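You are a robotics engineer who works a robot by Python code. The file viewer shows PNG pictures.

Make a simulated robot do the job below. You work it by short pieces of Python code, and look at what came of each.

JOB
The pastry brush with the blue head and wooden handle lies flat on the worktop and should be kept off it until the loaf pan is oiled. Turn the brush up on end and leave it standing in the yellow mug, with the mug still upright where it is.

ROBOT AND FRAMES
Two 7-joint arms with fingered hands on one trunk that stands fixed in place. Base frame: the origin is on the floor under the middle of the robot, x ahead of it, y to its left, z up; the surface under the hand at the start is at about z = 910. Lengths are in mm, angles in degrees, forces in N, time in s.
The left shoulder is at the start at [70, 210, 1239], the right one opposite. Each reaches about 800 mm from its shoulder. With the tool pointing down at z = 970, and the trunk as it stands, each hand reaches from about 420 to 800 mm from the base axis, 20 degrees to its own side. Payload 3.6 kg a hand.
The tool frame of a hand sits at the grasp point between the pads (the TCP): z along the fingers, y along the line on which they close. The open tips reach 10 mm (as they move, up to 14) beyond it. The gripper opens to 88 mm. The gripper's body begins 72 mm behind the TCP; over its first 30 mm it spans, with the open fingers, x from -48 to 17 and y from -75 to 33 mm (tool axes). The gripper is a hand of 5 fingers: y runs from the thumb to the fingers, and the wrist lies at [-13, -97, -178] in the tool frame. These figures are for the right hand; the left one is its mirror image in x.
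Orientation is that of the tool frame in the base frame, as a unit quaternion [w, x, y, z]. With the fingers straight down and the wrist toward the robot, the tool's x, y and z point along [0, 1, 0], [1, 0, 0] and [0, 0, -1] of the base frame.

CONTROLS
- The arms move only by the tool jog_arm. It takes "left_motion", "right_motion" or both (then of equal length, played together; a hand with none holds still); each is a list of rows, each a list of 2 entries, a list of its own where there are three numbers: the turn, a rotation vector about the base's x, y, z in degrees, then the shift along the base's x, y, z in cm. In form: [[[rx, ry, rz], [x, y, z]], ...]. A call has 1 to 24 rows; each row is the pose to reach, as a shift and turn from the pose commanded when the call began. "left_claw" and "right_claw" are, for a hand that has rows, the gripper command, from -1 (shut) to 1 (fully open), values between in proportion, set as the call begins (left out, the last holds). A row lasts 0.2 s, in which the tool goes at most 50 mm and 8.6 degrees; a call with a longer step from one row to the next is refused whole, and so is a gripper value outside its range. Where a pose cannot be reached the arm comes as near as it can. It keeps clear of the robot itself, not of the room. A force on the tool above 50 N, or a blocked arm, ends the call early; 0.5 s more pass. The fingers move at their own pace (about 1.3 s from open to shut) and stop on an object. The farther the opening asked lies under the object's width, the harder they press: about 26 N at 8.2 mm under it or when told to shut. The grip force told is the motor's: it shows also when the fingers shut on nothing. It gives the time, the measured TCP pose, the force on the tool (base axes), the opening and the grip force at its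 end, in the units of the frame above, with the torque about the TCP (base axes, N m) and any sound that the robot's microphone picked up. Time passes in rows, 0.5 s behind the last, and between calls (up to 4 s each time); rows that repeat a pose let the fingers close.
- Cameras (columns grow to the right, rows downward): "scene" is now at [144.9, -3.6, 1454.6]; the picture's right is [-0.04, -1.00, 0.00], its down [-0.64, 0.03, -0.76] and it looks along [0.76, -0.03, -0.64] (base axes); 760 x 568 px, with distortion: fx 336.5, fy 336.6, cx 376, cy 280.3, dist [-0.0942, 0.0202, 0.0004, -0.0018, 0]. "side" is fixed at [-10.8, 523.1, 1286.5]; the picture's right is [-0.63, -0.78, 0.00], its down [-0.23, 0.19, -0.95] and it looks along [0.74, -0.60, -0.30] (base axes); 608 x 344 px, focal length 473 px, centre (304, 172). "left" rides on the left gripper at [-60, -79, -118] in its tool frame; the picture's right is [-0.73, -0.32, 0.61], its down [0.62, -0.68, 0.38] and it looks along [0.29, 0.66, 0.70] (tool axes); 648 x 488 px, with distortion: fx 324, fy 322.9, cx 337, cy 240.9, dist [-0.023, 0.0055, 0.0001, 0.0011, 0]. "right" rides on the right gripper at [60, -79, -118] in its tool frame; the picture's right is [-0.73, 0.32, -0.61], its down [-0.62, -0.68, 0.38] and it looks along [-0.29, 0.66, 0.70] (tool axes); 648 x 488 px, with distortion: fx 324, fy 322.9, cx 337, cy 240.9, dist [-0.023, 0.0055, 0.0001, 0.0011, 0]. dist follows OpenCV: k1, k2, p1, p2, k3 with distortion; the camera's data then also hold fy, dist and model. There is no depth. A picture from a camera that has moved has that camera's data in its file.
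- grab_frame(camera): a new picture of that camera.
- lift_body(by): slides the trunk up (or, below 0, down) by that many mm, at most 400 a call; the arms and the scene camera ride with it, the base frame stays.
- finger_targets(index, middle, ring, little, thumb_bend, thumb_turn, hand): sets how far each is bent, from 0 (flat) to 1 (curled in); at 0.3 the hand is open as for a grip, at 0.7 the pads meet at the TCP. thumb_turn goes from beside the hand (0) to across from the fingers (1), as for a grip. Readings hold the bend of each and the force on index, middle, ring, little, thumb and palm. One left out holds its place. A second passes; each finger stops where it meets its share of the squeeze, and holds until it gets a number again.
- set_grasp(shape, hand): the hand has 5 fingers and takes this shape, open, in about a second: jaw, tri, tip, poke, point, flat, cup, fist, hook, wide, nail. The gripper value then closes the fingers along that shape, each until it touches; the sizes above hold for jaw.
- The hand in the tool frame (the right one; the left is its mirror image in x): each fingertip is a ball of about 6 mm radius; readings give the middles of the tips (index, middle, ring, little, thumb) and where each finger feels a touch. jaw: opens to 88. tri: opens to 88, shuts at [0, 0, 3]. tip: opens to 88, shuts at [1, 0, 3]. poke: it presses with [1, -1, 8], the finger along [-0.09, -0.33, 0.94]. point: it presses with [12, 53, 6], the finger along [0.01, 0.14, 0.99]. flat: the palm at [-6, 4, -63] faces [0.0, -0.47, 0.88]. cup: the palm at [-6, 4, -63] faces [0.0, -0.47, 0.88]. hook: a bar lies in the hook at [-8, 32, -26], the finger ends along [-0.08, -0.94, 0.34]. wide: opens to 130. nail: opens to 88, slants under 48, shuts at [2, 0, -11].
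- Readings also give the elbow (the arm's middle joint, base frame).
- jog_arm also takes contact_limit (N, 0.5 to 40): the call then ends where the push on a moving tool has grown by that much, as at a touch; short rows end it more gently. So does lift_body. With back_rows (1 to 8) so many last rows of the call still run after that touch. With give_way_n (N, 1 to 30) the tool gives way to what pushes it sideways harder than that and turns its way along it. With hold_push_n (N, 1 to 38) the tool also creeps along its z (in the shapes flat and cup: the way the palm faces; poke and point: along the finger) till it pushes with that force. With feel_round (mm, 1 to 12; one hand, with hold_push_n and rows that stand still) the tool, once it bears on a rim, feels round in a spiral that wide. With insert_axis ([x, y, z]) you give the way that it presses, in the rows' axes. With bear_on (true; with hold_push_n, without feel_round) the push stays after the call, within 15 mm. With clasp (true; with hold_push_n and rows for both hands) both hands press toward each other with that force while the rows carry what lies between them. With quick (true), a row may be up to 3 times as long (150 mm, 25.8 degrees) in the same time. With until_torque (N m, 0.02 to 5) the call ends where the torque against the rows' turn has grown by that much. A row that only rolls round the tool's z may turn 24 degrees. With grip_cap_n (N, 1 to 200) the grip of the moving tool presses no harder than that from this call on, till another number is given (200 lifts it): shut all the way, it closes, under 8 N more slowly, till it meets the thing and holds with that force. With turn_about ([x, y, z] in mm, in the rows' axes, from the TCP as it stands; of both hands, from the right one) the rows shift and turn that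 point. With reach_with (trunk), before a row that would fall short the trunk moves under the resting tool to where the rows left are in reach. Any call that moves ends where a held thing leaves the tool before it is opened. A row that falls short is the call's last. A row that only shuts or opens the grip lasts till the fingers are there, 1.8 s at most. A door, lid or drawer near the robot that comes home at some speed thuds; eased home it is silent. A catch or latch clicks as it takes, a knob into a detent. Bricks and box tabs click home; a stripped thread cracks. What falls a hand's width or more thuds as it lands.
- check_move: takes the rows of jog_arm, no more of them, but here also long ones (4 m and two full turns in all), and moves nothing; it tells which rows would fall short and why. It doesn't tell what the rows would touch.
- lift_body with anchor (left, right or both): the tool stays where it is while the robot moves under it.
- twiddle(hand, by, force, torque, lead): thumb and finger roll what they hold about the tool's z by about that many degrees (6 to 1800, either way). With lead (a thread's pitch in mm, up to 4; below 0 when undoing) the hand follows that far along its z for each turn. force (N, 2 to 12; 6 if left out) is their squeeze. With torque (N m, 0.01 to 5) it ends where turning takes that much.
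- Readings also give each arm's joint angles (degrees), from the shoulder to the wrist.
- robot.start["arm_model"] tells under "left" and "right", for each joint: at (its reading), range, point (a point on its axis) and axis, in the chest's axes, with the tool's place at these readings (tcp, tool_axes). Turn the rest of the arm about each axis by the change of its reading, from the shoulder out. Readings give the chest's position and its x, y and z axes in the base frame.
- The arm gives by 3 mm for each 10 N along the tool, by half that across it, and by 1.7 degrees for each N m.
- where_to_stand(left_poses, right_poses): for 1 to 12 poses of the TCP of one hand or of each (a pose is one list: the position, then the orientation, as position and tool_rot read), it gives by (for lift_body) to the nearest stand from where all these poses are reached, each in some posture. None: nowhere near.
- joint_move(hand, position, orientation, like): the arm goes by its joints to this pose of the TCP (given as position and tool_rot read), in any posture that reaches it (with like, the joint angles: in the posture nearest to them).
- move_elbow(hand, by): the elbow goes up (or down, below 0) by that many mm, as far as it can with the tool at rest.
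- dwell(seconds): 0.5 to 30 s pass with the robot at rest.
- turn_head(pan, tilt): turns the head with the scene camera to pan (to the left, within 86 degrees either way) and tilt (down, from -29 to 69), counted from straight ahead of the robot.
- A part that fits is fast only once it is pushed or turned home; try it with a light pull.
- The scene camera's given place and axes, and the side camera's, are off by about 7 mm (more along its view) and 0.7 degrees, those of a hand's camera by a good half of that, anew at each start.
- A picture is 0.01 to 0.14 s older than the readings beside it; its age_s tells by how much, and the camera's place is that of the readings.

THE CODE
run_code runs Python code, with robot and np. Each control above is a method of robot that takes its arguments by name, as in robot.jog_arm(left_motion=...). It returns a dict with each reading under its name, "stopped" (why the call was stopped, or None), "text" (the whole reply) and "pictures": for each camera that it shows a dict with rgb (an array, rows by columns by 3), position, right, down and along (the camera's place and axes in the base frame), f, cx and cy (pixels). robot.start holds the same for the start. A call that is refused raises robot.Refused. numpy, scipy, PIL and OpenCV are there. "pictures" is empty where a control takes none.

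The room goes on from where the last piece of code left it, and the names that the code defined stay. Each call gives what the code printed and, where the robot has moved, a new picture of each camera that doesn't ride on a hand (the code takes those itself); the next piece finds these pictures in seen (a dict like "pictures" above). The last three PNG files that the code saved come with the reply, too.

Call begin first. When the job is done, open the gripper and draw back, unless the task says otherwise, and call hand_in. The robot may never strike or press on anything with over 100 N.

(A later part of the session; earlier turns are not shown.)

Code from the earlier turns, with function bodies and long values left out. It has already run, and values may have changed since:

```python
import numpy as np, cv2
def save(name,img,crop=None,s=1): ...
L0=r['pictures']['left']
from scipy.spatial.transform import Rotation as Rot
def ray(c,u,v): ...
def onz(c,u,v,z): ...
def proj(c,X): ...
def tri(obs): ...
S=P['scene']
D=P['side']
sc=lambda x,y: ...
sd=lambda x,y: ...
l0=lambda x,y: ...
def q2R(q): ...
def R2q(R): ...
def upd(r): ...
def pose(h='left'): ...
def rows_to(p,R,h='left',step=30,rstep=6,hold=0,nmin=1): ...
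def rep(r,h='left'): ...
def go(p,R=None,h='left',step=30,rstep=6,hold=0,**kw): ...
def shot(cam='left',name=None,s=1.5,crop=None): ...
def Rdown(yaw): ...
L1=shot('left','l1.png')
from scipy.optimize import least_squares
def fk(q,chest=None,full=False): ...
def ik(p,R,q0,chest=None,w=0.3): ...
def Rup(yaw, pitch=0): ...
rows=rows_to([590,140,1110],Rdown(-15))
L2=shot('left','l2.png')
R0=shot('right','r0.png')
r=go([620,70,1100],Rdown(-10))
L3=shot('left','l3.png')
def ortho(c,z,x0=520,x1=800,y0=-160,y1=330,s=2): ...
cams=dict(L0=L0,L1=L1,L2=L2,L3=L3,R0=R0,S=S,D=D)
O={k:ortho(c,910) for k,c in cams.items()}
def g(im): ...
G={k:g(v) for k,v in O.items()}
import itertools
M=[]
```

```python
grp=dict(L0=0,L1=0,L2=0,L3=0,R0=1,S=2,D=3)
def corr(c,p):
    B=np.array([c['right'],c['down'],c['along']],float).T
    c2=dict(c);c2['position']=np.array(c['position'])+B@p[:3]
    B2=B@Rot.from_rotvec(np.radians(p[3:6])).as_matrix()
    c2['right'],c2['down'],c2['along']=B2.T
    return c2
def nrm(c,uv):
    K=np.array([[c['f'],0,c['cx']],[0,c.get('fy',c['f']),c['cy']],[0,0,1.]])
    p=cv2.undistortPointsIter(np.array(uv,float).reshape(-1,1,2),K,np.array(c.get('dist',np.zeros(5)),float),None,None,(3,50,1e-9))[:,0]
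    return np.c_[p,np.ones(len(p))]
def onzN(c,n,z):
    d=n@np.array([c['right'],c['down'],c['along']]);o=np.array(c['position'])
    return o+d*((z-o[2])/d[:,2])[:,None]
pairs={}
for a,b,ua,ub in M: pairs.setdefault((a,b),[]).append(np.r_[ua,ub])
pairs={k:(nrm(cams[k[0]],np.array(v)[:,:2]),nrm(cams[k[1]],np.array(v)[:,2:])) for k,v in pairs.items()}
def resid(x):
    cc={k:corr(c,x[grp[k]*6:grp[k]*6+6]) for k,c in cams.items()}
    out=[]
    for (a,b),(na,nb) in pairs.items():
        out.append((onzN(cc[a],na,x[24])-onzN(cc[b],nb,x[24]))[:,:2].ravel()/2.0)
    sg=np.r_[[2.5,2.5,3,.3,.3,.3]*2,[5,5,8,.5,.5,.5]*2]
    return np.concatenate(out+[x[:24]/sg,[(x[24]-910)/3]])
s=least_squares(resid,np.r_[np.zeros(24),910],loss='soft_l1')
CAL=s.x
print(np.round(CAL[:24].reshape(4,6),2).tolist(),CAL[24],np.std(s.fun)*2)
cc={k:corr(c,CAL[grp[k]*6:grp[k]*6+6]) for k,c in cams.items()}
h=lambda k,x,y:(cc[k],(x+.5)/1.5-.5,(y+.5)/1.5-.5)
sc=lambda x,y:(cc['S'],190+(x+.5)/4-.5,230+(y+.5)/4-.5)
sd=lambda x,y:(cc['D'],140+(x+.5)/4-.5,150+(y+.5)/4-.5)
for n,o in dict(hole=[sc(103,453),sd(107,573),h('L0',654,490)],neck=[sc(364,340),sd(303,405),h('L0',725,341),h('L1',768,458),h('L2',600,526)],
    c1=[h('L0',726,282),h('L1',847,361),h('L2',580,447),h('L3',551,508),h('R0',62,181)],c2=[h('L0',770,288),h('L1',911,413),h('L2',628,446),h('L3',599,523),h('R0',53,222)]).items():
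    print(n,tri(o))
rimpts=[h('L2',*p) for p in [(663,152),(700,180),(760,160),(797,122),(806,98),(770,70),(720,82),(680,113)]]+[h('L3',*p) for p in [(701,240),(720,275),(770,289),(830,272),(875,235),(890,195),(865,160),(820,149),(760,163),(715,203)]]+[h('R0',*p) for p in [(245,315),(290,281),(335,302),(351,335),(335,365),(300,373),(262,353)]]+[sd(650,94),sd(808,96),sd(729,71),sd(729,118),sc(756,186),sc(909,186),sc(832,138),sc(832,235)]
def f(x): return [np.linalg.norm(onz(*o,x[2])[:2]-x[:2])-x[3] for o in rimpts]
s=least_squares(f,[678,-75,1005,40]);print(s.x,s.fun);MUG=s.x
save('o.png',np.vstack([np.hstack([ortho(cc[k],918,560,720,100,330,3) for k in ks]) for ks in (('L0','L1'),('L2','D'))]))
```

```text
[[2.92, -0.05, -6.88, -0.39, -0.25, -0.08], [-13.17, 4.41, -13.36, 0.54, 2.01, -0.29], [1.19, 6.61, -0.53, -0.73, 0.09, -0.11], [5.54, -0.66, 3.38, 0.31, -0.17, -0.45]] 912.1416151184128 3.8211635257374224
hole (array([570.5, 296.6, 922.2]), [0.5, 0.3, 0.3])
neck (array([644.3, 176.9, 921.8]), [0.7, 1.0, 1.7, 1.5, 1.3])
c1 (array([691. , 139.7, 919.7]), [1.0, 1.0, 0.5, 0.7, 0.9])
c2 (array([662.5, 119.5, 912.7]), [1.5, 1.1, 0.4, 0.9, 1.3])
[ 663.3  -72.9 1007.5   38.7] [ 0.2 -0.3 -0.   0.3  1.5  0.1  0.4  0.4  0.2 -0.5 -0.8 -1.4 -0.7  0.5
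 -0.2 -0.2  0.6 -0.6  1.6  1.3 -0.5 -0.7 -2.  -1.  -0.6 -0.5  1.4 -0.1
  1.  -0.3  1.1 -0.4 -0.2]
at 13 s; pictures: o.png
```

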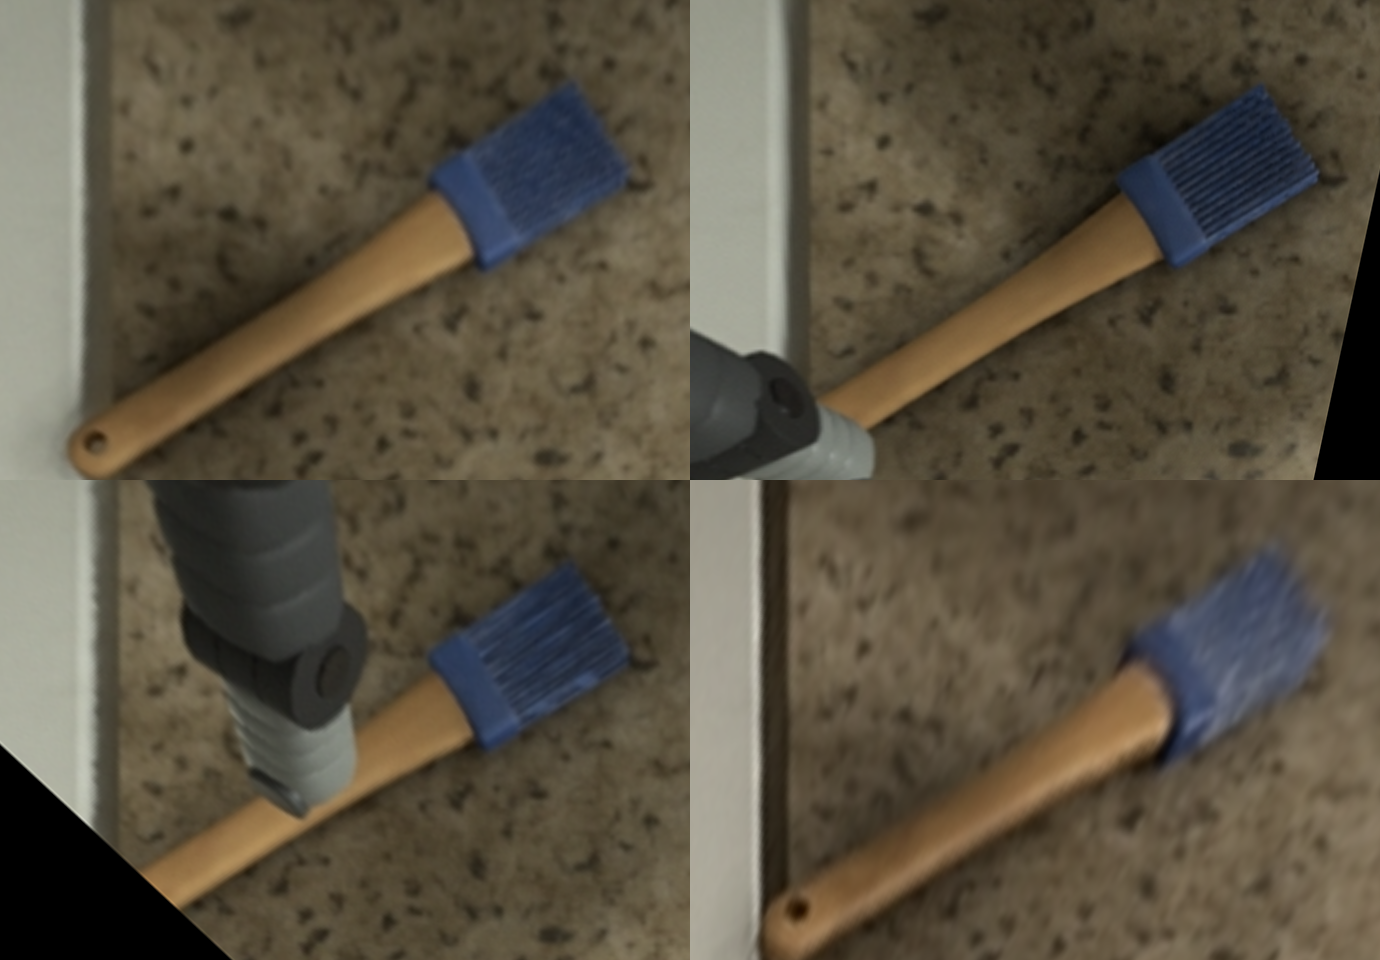

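```python
keys=list(cams)
def mk(x):
    return {k:corr(corr(c,x[grp[k]*6:grp[k]*6+6]),x[25+6*keys.index(k):31+6*keys.index(k)]) for k,c in cams.items()}
def resid2(x,wt=2.0):
    cc=mk(x);out=[]
    for (a,b),(na,nb) in pairs.items():
        oa=onzN(cc[a],na,x[24]);ob=onzN(cc[b],nb,x[24])
        sc_=(cc[a]['position'][2]+cc[b]['position'][2]-2*x[24])/(cams[a]['position'][2]+cams[b]['position'][2]-1820)
        out.append((oa-ob)[:,:2].ravel()/wt/sc_)
    sg=np.r_[[2,2,3,.25,.25,.25]*2,[4,4,7,.4,.4,.4]*2]
    sv=np.tile([.6,.6,.6,.15,.15,.15],len(keys))
    return np.concatenate(out+[x[:24]/sg,[(x[24]-910)/2],x[25:]/sv])
x0=np.r_[np.zeros(24),910,np.zeros(6*len(keys))]
s=least_squares(resid2,x0,loss='soft_l1')
cc=mk(s.x)
for (a,b),(na,nb) in list(pairs.items()):
    e=np.linalg.norm(onzN(cc[a],na,s.x[24])-onzN(cc[b],nb,s.x[24]),axis=1)
    ok=e<2.5;pairs[(a,b)]=(na[ok],nb[ok])
s=least_squares(resid2,s.x)
CAL=s.x;cc=mk(CAL)
print(np.round(CAL[:24].reshape(4,6),2).tolist(),CAL[24],np.std(s.fun)*2)
print(np.round(CAL[25:].reshape(-1,6),2).tolist())
for n,o in dict(hole=[sc(103,453),sd(107,573),h('L0',654,490)],neck=[sc(364,340),sd(303,405),h('L0',725,341),h('L1',768,458),h('L2',600,526)],
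    c1=[h('L0',726,282),h('L1',847,361),h('L2',580,447),h('L3',551,508),h('R0',62,181)],c2=[h('L0',770,288),h('L1',911,413),h('L2',628,446),h('L3',599,523),h('R0',53,222)]).items():
    print(n,tri(o))
rimpts=[h('L2',*p) for p in [(663,152),(700,180),(760,160),(797,122),(806,98),(770,70),(720,82),(680,113)]]+[h('L3',*p) for p in [(701,240),(720,275),(770,289),(830,272),(875,235),(890,195),(865,160),(820,149),(760,163),(715,203)]]+[h('R0',*p) for p in [(245,315),(290,281),(335,302),(351,335),(335,365),(300,373),(262,353)]]+[sd(650,94),sd(808,96),sd(729,71),sd(729,118),sc(756,186),sc(909,186),sc(832,138),sc(832,235)]
s=least_squares(f,[678,-75,1005,40]);print(s.x,s.fun);MUG=s.x
```

```text
[[2.1, -0.88, -4.17, -0.45, -0.14, -0.02], [0.61, 0.51, -3.36, -0.15, 0.01, 0.11], [1.0, 5.83, 0.73, -0.7, 0.05, -0.06], [2.9, 0.34, 2.44, 0.24, -0.11, -0.4]] 909.713367474135 0.34386276870620724
[[0.06, -0.19, 0.47, -0.06, -0.04, -0.02], [0.31, -0.32, 0.1, 0.08, 0.08, 0.02], [-0.21, 0.42, -0.25, -0.13, -0.05, -0.01], [0.03, 0.01, -0.49, -0.06, -0.04, 0.0], [0.06, 0.05, -0.13, -0.05, 0.0, 0.04], [0.02, 0.13, 0.01, -0.1, 0.01, -0.01], [0.07, 0.01, 0.02, 0.03, -0.01, -0.06]]
hole (array([572.8, 298.1, 919.8]), [0.6, 0.3, 0.5])
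neck (array([646.6, 178.1, 919.4]), [0.7, 1.0, 1.8, 1.6, 1.2])
c1 (array([693.2, 140.7, 918.2]), [0.8, 1.2, 0.2, 0.4, 0.7])
c2 (array([664.4, 120.5, 911.6]), [1.2, 1.0, 0.6, 0.9, 0.5])
[ 666.6  -73.5 1004.8   38.8] [ 0.4  0.3  0.5  0.6  1.5 -0.4 -0.3  0.   0.5  0.1 -0.1 -0.8 -0.2  0.7
 -0.3 -0.5  0.3 -0.7 -0.6  0.5 -0.5  0.4 -0.6 -1.  -2.4 -0.3  1.4  0.6
  0.4  0.7  0.3 -0.7  0.1]
at 13 s; pictures: none, as the robot has not moved
```

```python
HOLE=np.array([572.8,298.1,915]);NECK=np.array([646.6,178.1,915])
ub=(NECK-HOLE)/np.linalg.norm(NECK-HOLE);END=HOLE-8*ub
yawg=np.degrees(np.arctan2(ub[0],-ub[1]));print(yawg)
GP=END+ub*125
r=go([GP[0],GP[1],1010],Rdown(yawg))
z0=[[0,0,0],[0,0,0]]
for shp in ('nail','tri'):
    r=upd(robot.set_grasp(shape=shp,hand='left'));print(shp,r['left_fingertips'],r['left_gripper_width'])
    for w in (36,20):
        r=upd(robot.jog_arm(left_motion=[z0]*4,left_claw=w/44-1));print(w,r['left_fingertips'],r['left_gripper_width'],r['left_bend'])
    shot('left',shp+'.png')
```

```text
31.591515701040706
stopped None | t 14.8 | pos [632.8, 199.2, 1011.1] rot [0.0, 0.489, 0.872, 0.001] F [0.5, 0.6, -0.8] T [-0.02, 0.04, 0.01] w 87.8 gf 0.2 ff [0.0, 0.0, 0.0, 0.0, 0.0, 0.0] j [106.7, 29.7, -125.0, 86.7, 66.3, -64.6, 98.2]
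nail [[0.3, 49.1, 1.9], [7.0, -3.0, -39.2], [21.3, -6.7, -43.9], [31.5, -9.0, -48.1], [0.1, -50.0, 1.1]] 88.1
36 [[-1.2, 24.4, -10.9], [6.1, -3.0, -39.9], [20.9, -6.3, -46.0], [30.7, -6.9, -52.1], [-1.3, -24.5, -10.8]] 35.9 [0.62, 0.93, 0.95, 0.96, 0.42, 1.0]
20 [[-2.3, 15.8, -10.7], [6.1, -3.0, -39.9], [20.9, -6.3, -46.0], [30.9, -7.6, -51.8], [-1.7, -16.0, -11.4]] 20.3 [0.71, 0.93, 0.95, 0.96, 0.5, 1.0]
tri [[-5.7, 46.4, 3.4], [8.8, 45.2, 3.3], [20.9, -6.3, -46.0], [30.9, -7.6, -51.8], [-0.6, -48.4, 2.2]] 81.0
36 [[-6.9, 24.5, 3.8], [8.3, 24.3, 2.7], [20.9, -6.3, -46.0], [30.3, -6.6, -52.2], [0.1, -24.7, 3.0]] 36.4 [0.53, 0.54, 0.95, 0.96, 0.54, 1.0]
20 [[-7.4, 16.0, 3.3], [7.8, 16.2, 4.5], [21.0, -6.0, -47.0], [30.3, -6.6, -52.2], [-0.3, -17.2, 3.2]] 20.0 [0.61, 0.61, 0.95, 0.97, 0.61, 1.0]
at 24 s; pictures: scene, side, nail.png, tri.png
```

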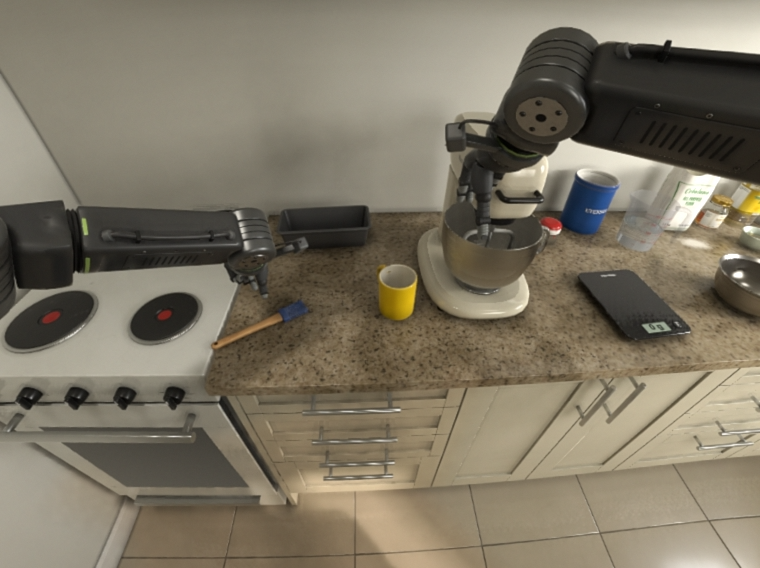

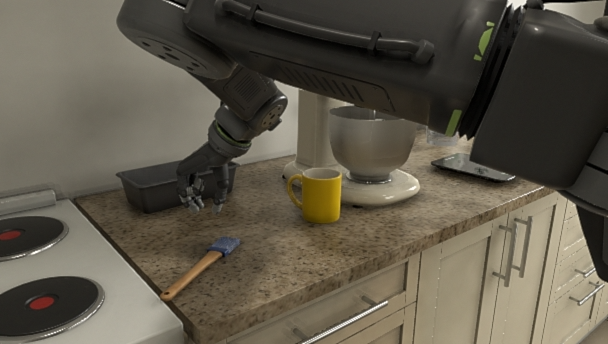

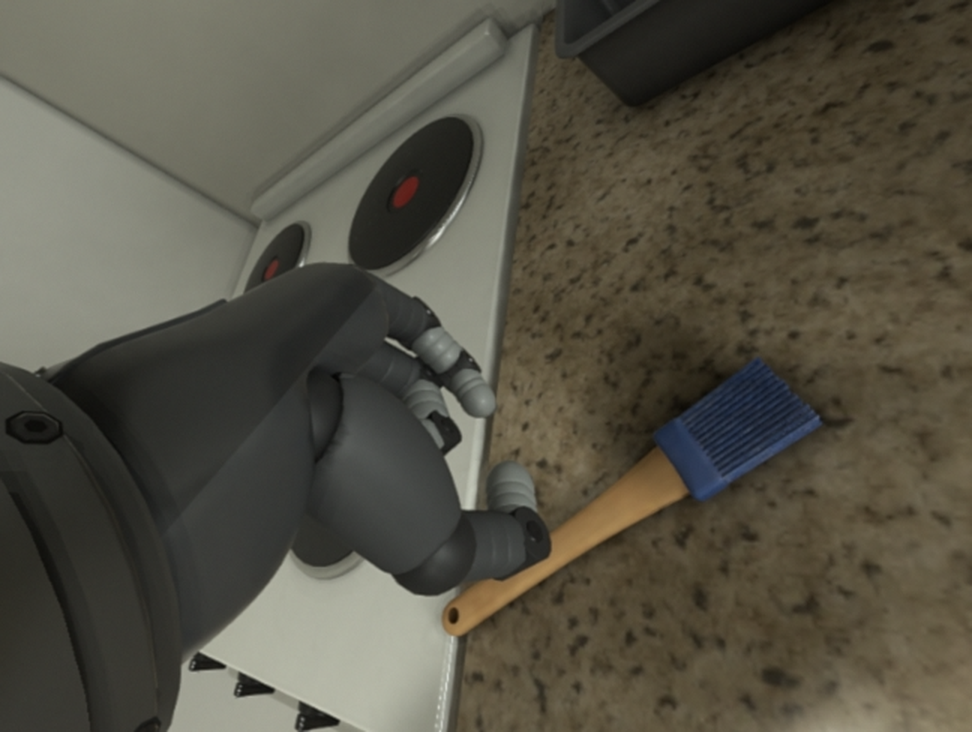

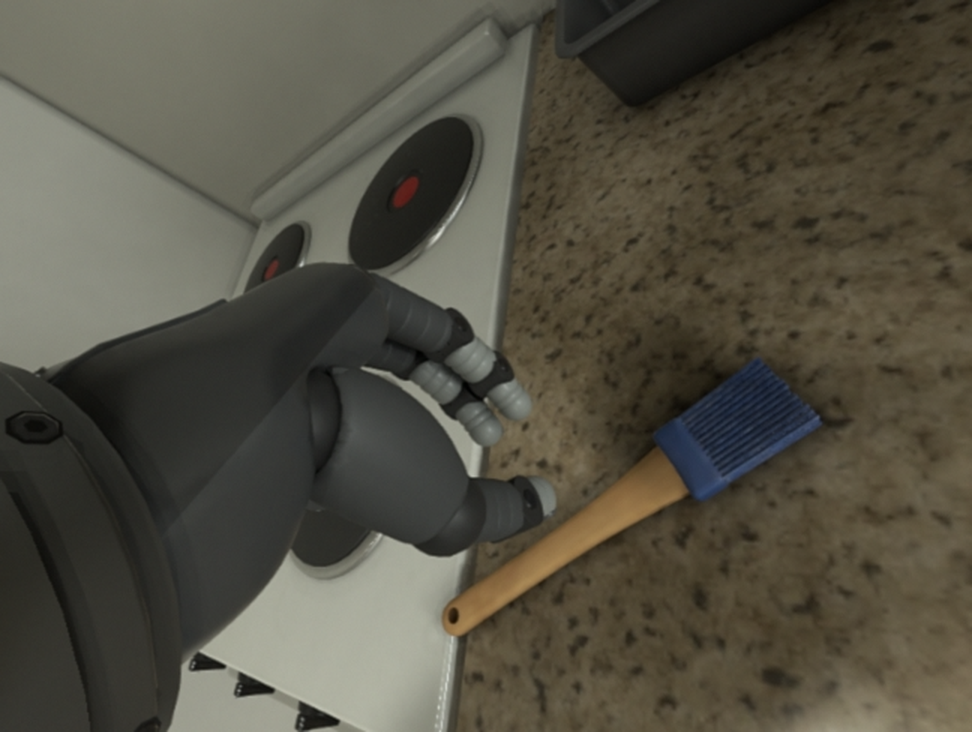

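```python
def cshot(cam='left',name=None,s=1.5,crop=None):
    c=shot(cam,name,s,crop);i=dict(left=0,right=1,scene=2,side=3)[cam]
    return corr(c,CAL[i*6:i*6+6])
def overlay(c,pts,name,s=2,crop=None,lines=()):
    im=cv2.resize(np.asarray(c['rgb']),None,fx=s,fy=s,interpolation=cv2.INTER_CUBIC)
    for p in pts:
        u=(proj(c,np.array(p,float))[0]+.5)*s-.5;cv2.circle(im,tuple(int(round(x)) for x in u),3,(255,0,0),-1)
    for l in lines:
        u=((proj(c,np.array(l,float))+.5)*s-.5).round().astype(np.int32);cv2.polylines(im,[u],False,(0,255,0),1)
    if crop: im=im[crop[1]*s:crop[3]*s,crop[0]*s:crop[2]*s]
    save(name,im)
GP=END+ub*132
r=go([GP[0],GP[1],945],Rdown(yawg),step=15,left_claw=40/44-1,hold=2)
print(r['left_fingertips'],GP)
c=cshot('left')
p,R=pose();tips=[p+R.apply(t) for t in r['left_fingertips']]
overlay(c,[tips[0],tips[1],tips[4],NECK+[0,0,5],HOLE+[0,0,5]],'a.png',lines=[[[t[0],t[1],z] for z in (t[2],916)] for t in (tips[0],tips[1],tips[4])])
print(tri([(c,*proj(c,NECK+[0,0,5])[0]),h('L1',768,458)]))
save('b.png',ortho(c,918,560,720,100,330,3))
```

```text
stopped None | t 25.4 | pos [638.5, 192.6, 943.4] rot [0.0, 0.485, 0.875, 0.001] F [-0.6, 0.1, 0.5] T [-0.01, 0.01, 0.02] w 38.5 gf 0.1 ff [0.0, 0.0, 0.1, 0.1, 0.1, 0.1] j [96.8, 27.3, -123.2, 81.3, 59.2, -62.5, 101.9]
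[[-6.9, 26.2, 2.8], [7.9, 26.5, 4.6], [21.0, -6.0, -47.0], [30.3, -6.6, -52.2], [0.3, -26.1, 2.5]] [637.8 192.5 915. ]
(array([647.8, 180.2, 916.4]), [0.1, 0.1])
at 25 s; pictures: scene, side, a.png, b.png
```

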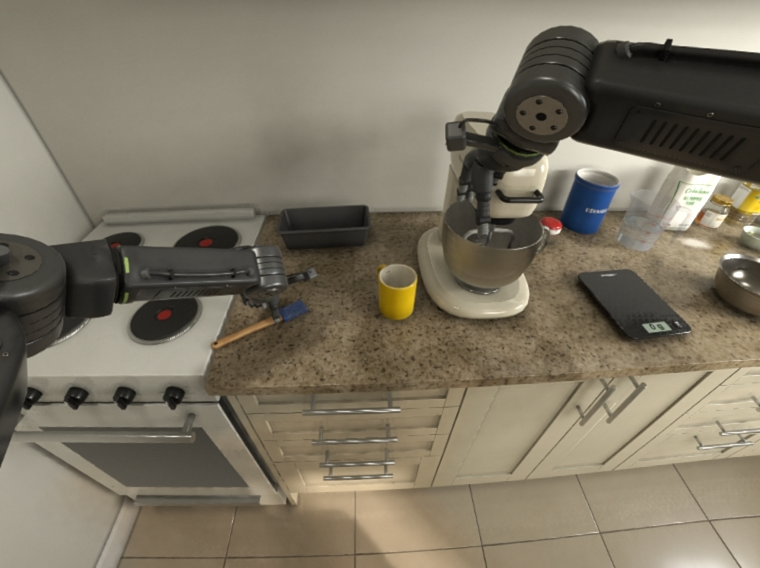

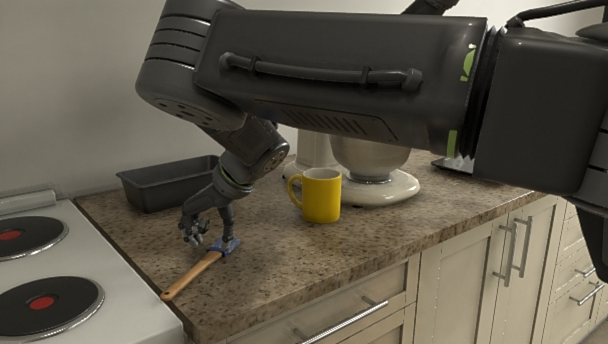

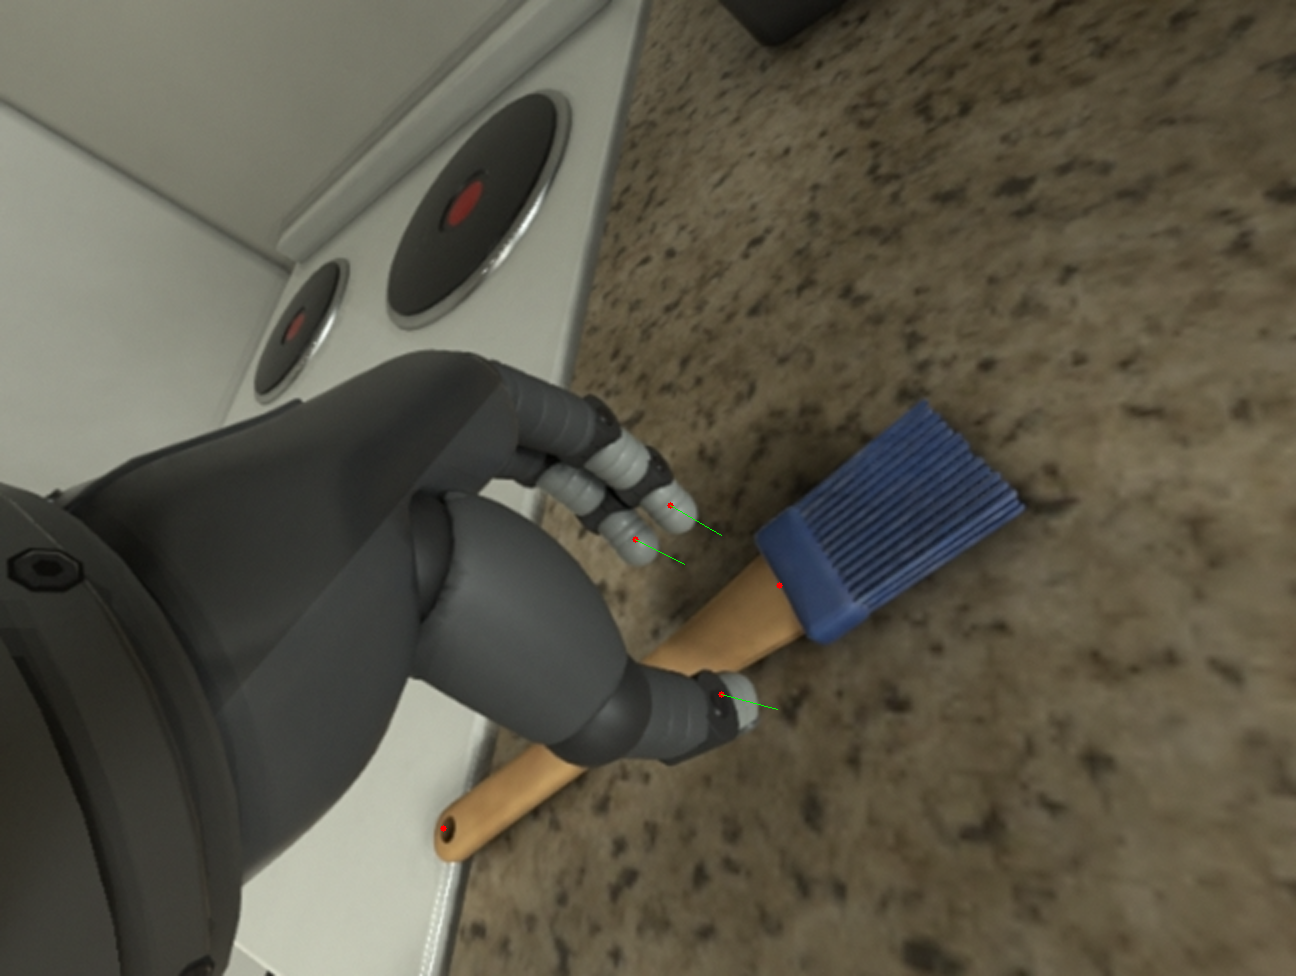

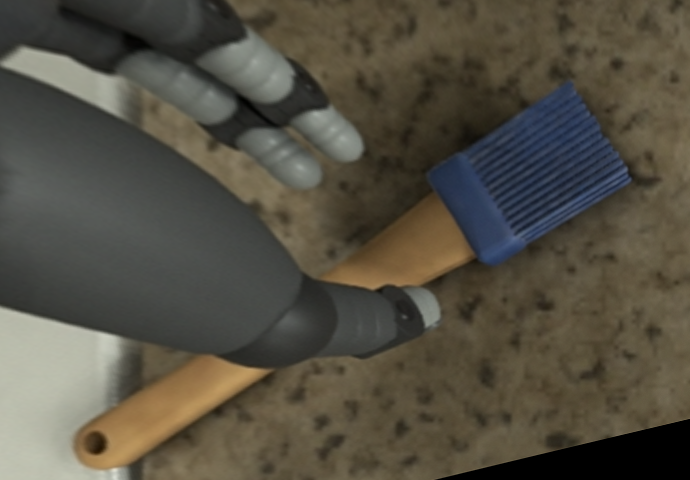

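```python
r=go([GP[0]-0.5,GP[1]+0.8,926],Rdown(yawg),step=8)
r=go([GP[0]-0.5,GP[1]+0.8,914],Rdown(yawg),step=1.2,contact_limit=2.5)
print(r['text'])
```

```text
stopped None | t 26.6 | pos [636.2, 192.4, 925.2] rot [0.001, 0.49, 0.872, 0.002] F [-0.4, -0.2, 0.5] T [0.02, 0.0, -0.01] w 38.5 gf 0.1 ff [0.1, 0.1, 0.0, 0.1, 0.0, 0.0] j [94.6, 26.9, -123.4, 80.0, 57.5, -61.1, 102.5]
stopped stopped in row 8 (left hand): the force on the tool changed by as much as was asked; the commanded pose now lies on the row's line, as far along as the tool got | t 28.8 | pos [638.3, 193.6, 920.8] rot [0.001, 0.49, 0.872, -0.002] F [-0.3, 0.7, 0.5] T [0.03, 0.03, -0.02] w 39.0 gf 0.1 ff [0.0, 0.3, 0.1, 0.1, 0.0, 0.1] j [93.7, 26.8, -123.0, 79.1, 57.3, -60.4, 102.3]
time_s: 28.8
left_position: [638.3, 193.6, 920.8]
left_tool_rot: [0.001, 0.49, 0.872, -0.002]
left_force: [-0.3, 0.7, 0.5]
left_torque: [0.03, 0.03, -0.02]
left_gripper_width: 39.0
left_grip_force: 0.1
left_shape: tri
left_bend: [0.52, 0.52, 0.95, 0.97, 0.52, 1.0]
left_finger forces: [0.0, 0.3, 0.1, 0.1, 0.0, 0.1]
left_fingertips: [[-6.9, 26.2, 2.8], [7.1, 26.4, 3.4], [21.0, -6.0, -47.0], [30.3, -6.6, -52.2], [0.0, -27.0, 2.7]]
left_touch: [-, [10.7, 25.6, 10.7], -, -, -]
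left_joint angles: [93.7, 26.8, -123.0, 79.1, 57.3, -60.4, 102.3]
left_elbow: [357.0, 328.2, 1239.7]
right_position: [542.1, -155.6, 1221.5]
right_tool_rot: [0.0, 0.707, 0.708, -0.001]
right_force: [0.1, 0.3, -0.4]
right_torque: [0.0, -0.04, -0.02]
right_gripper_width: 87.5
right_grip_force: 0.1
right_shape: jaw
right_bend: [0.3, 0.3, 0.3, 0.3, 0.3, 0.97]
right_finger forces: [0.0, 0.0, 0.0, 0.1, 0.0, 0.0]
right_fingertips: [[5.1, 49.6, 2.0], [-9.0, 49.9, 3.2], [-23.4, 50.0, -0.3], [-36.0, 47.7, -16.0], [-0.2, -50.1, 0.9]]
right_joint angles: [127.4, 43.7, -107.8, 105.8, 85.4, -73.1, 62.7]
right_elbow: [264.8, -401.5, 1380.3]
left joints allow a turn about the tool's z of: [50.0, -60.0]
trunk travel left (down, up): [-774.0, 166.0]
chest position: [4.0, -0.4, 1238.0]
chest axes: [[1.0, 0.0, -0.0033], [0.0, 1.0, 0.0001], [0.0033, -0.0001, 1.0]]
head pan, tilt: [-2.5, 40.0]
stopped in row 8 (left hand): the force on the tool changed by as much as was asked; the commanded pose now lies on the row's line, as far along as the tool got
at 29 s; pictures: scene, side
```

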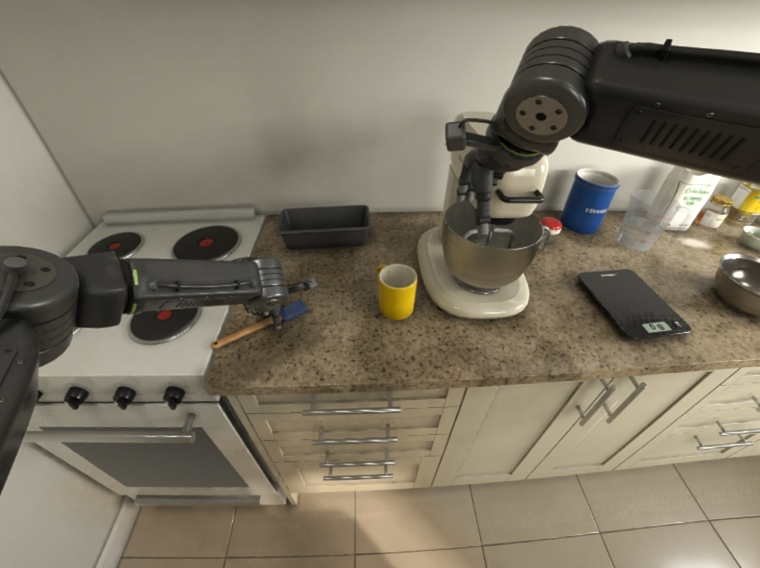

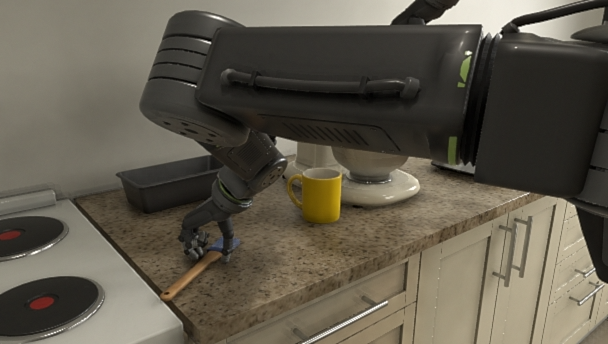

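```python
r=upd(robot.jog_arm(left_motion=[z0]*8,left_claw=-1,grip_cap_n=10));rep(r)
print(r['left_fingertips'],r.get('left_touch'))
c=cshot('left','a.png',s=2)
```

```text
stopped None | t 31.2 | pos [637.9, 193.0, 919.3] rot [0.003, 0.489, 0.872, -0.002] F [-0.1, 0.1, 0.5] T [0.0, -0.06, 0.02] w 17.8 gf 9.7 ff [6.3, 4.1, 0.0, 0.0, 9.8, 0.1] j [93.7, 26.9, -123.0, 79.3, 57.2, -60.4, 102.5]
[[-7.8, 15.4, 3.4], [8.3, 13.6, 3.1], [20.5, -6.1, -53.5], [30.0, -5.6, -57.9], [0.9, -17.3, 2.3]] [[-8.0, 11.2, 4.6], [6.6, 10.2, 2.2], None, None, [0.0, -13.1, 3.2]]
at 31 s; pictures: scene, side, a.png
```

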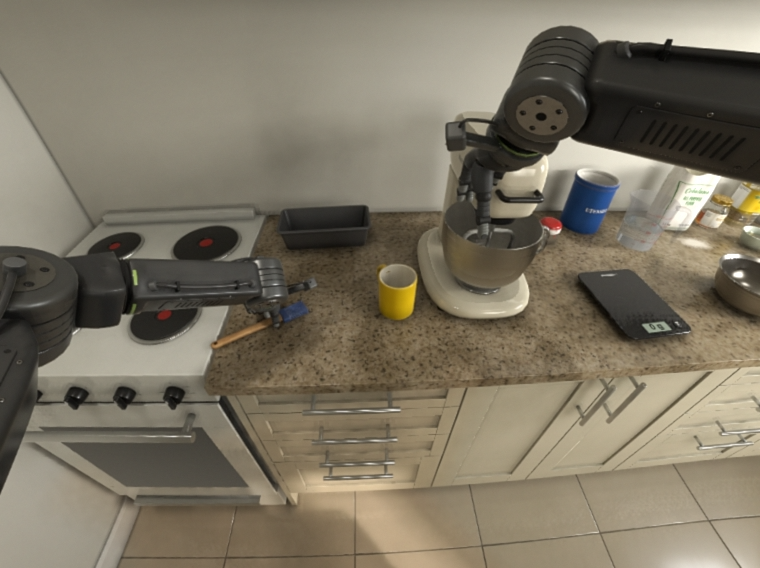

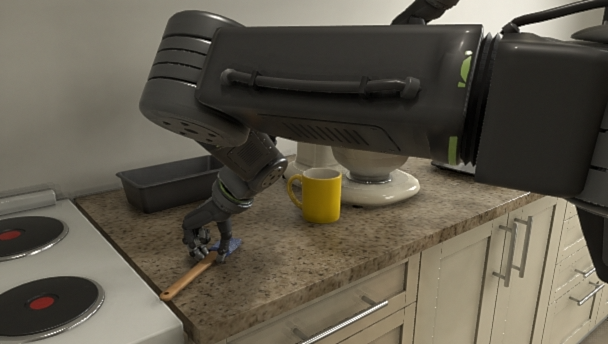

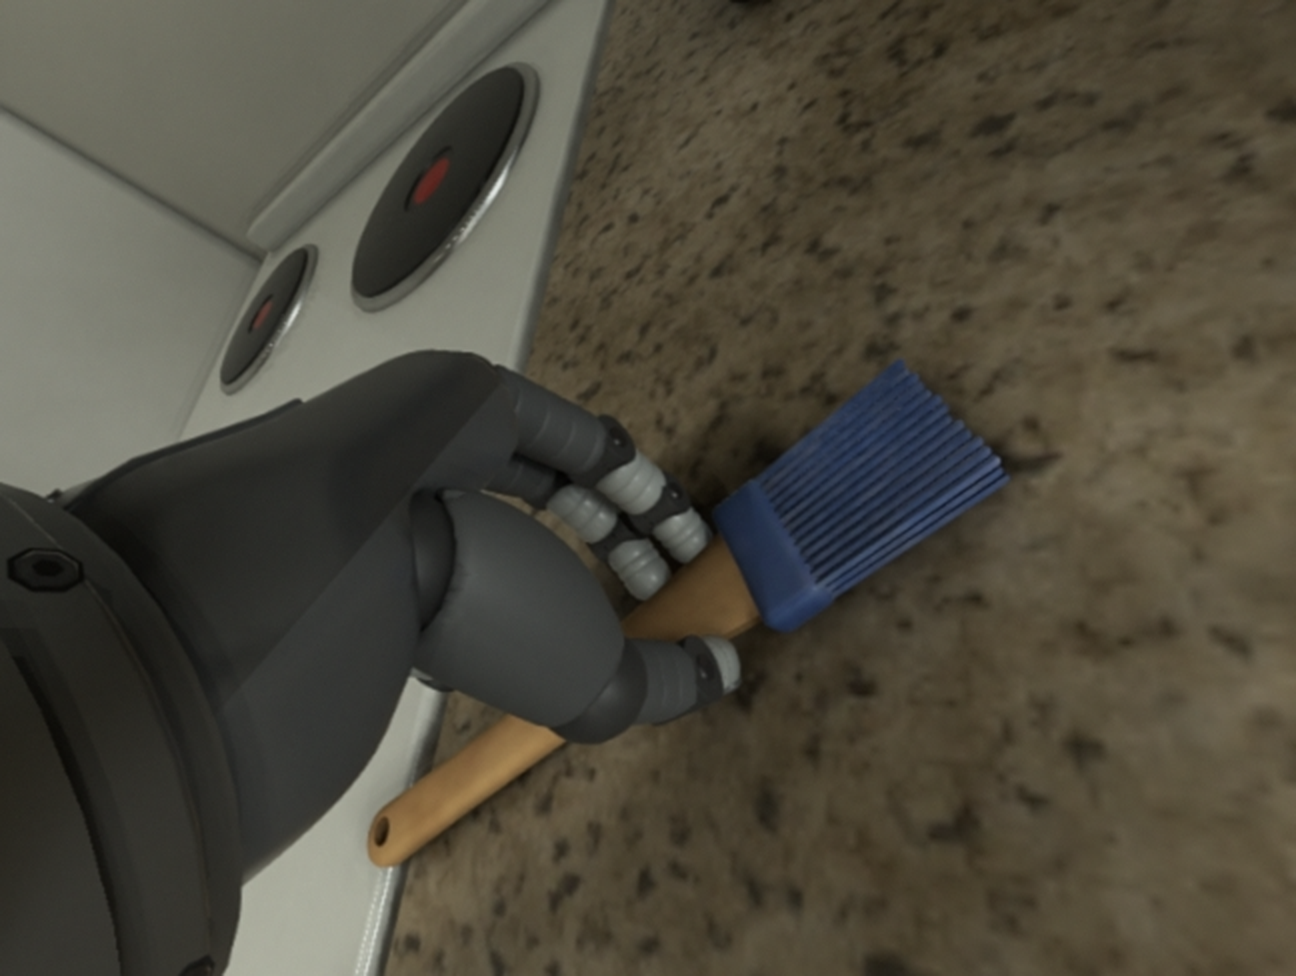

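```python
Cg=c;pg,Rg=pose()
r=go(pg+[0,0,25],Rg,step=5,hold=2)
print(r['left_fingertips'],r.get('left_touch'))
c=cshot('left','a.png',s=2)
```

```text
stopped None | t 32.7 | pos [638.1, 193.9, 943.9] rot [0.003, 0.489, 0.872, -0.002] F [-0.2, -0.1, -1.6] T [-0.02, -0.01, 0.01] w 18.5 gf 10.8 ff [6.2, 4.0, 0.1, 0.0, 10.2, 0.0] j [96.1, 28.1, -121.8, 81.3, 58.8, -62.4, 100.7]
[[-7.1, 15.1, 3.2], [8.3, 13.6, 3.1], [21.8, -3.5, -54.7], [31.1, -5.6, -59.0], [0.3, -16.8, 2.4]] [[-6.7, 12.1, 3.0], [7.0, 10.1, 3.5], None, None, [0.6, -13.9, 2.7]]
at 33 s; pictures: scene, side, a.png
```

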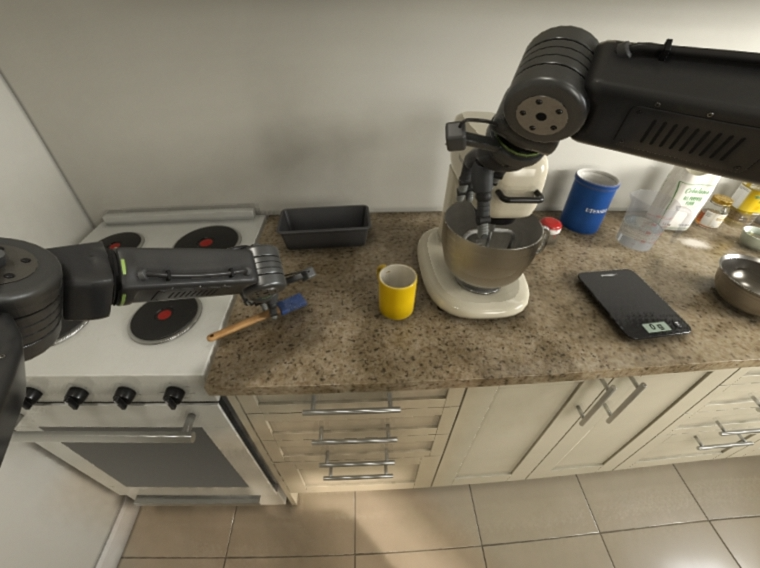

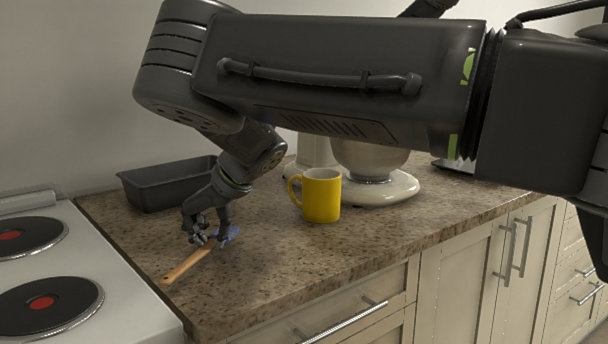

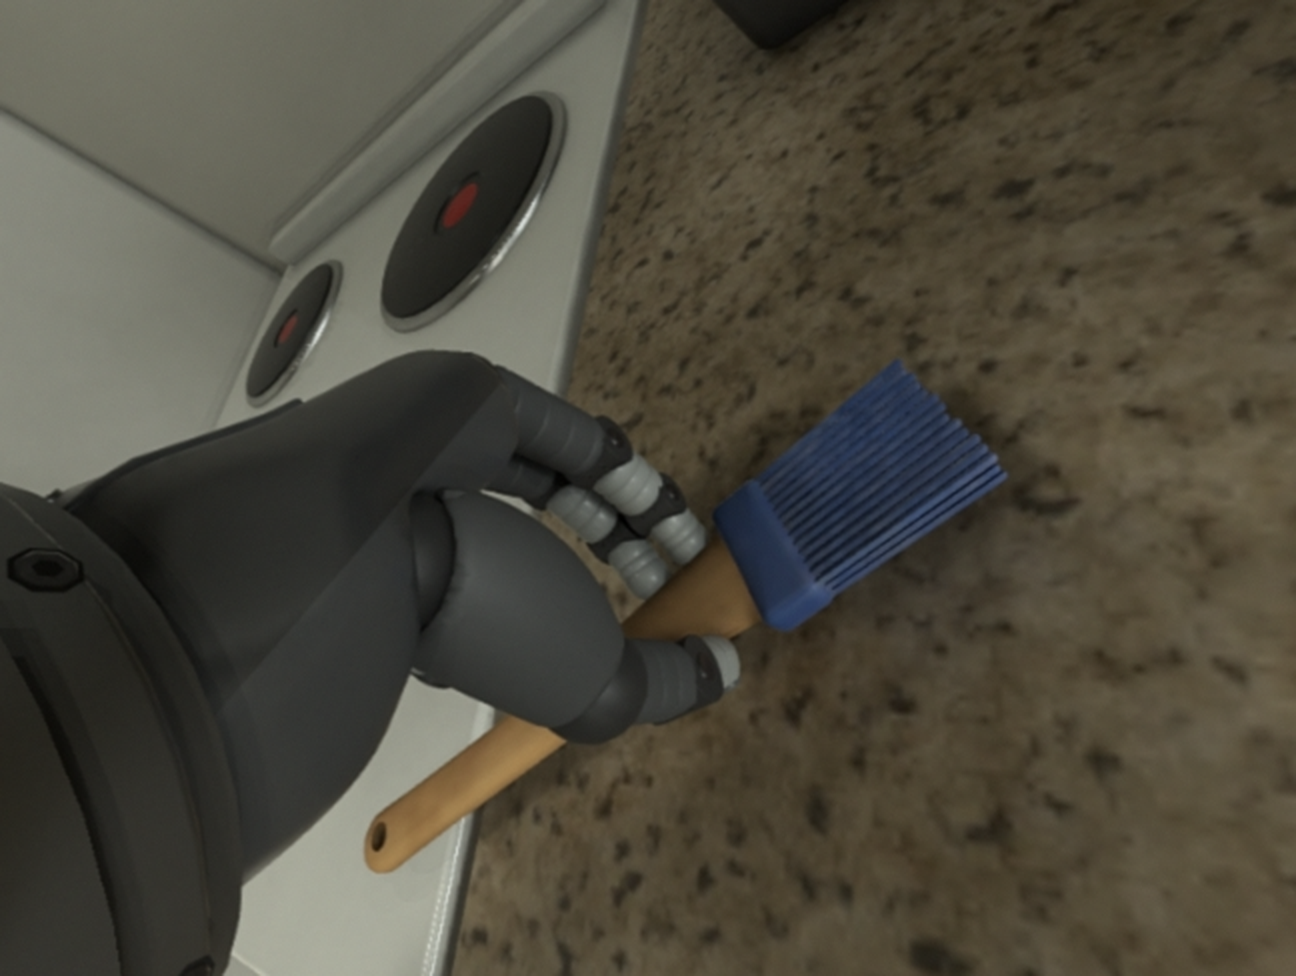

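```python
r=go([620,200,1090],Rg,step=20,hold=1)
save('a.png',S['rgb'],(400,100,580,330),4)
save('b.png',D['rgb'],(270,20,450,230),4)
```

```text
stopped None | t 35.0 | pos [620.9, 199.0, 1090.3] rot [0.003, 0.489, 0.872, -0.002] F [0.5, 0.2, -0.6] T [-0.05, -0.04, 0.02] w 18.5 gf 10.0 ff [6.0, 4.1, 0.0, 0.0, 10.1, 0.0] j [113.8, 33.8, -118.9, 91.0, 71.5, -72.6, 92.2]
at 35 s; pictures: scene, side, a.png, b.png
```

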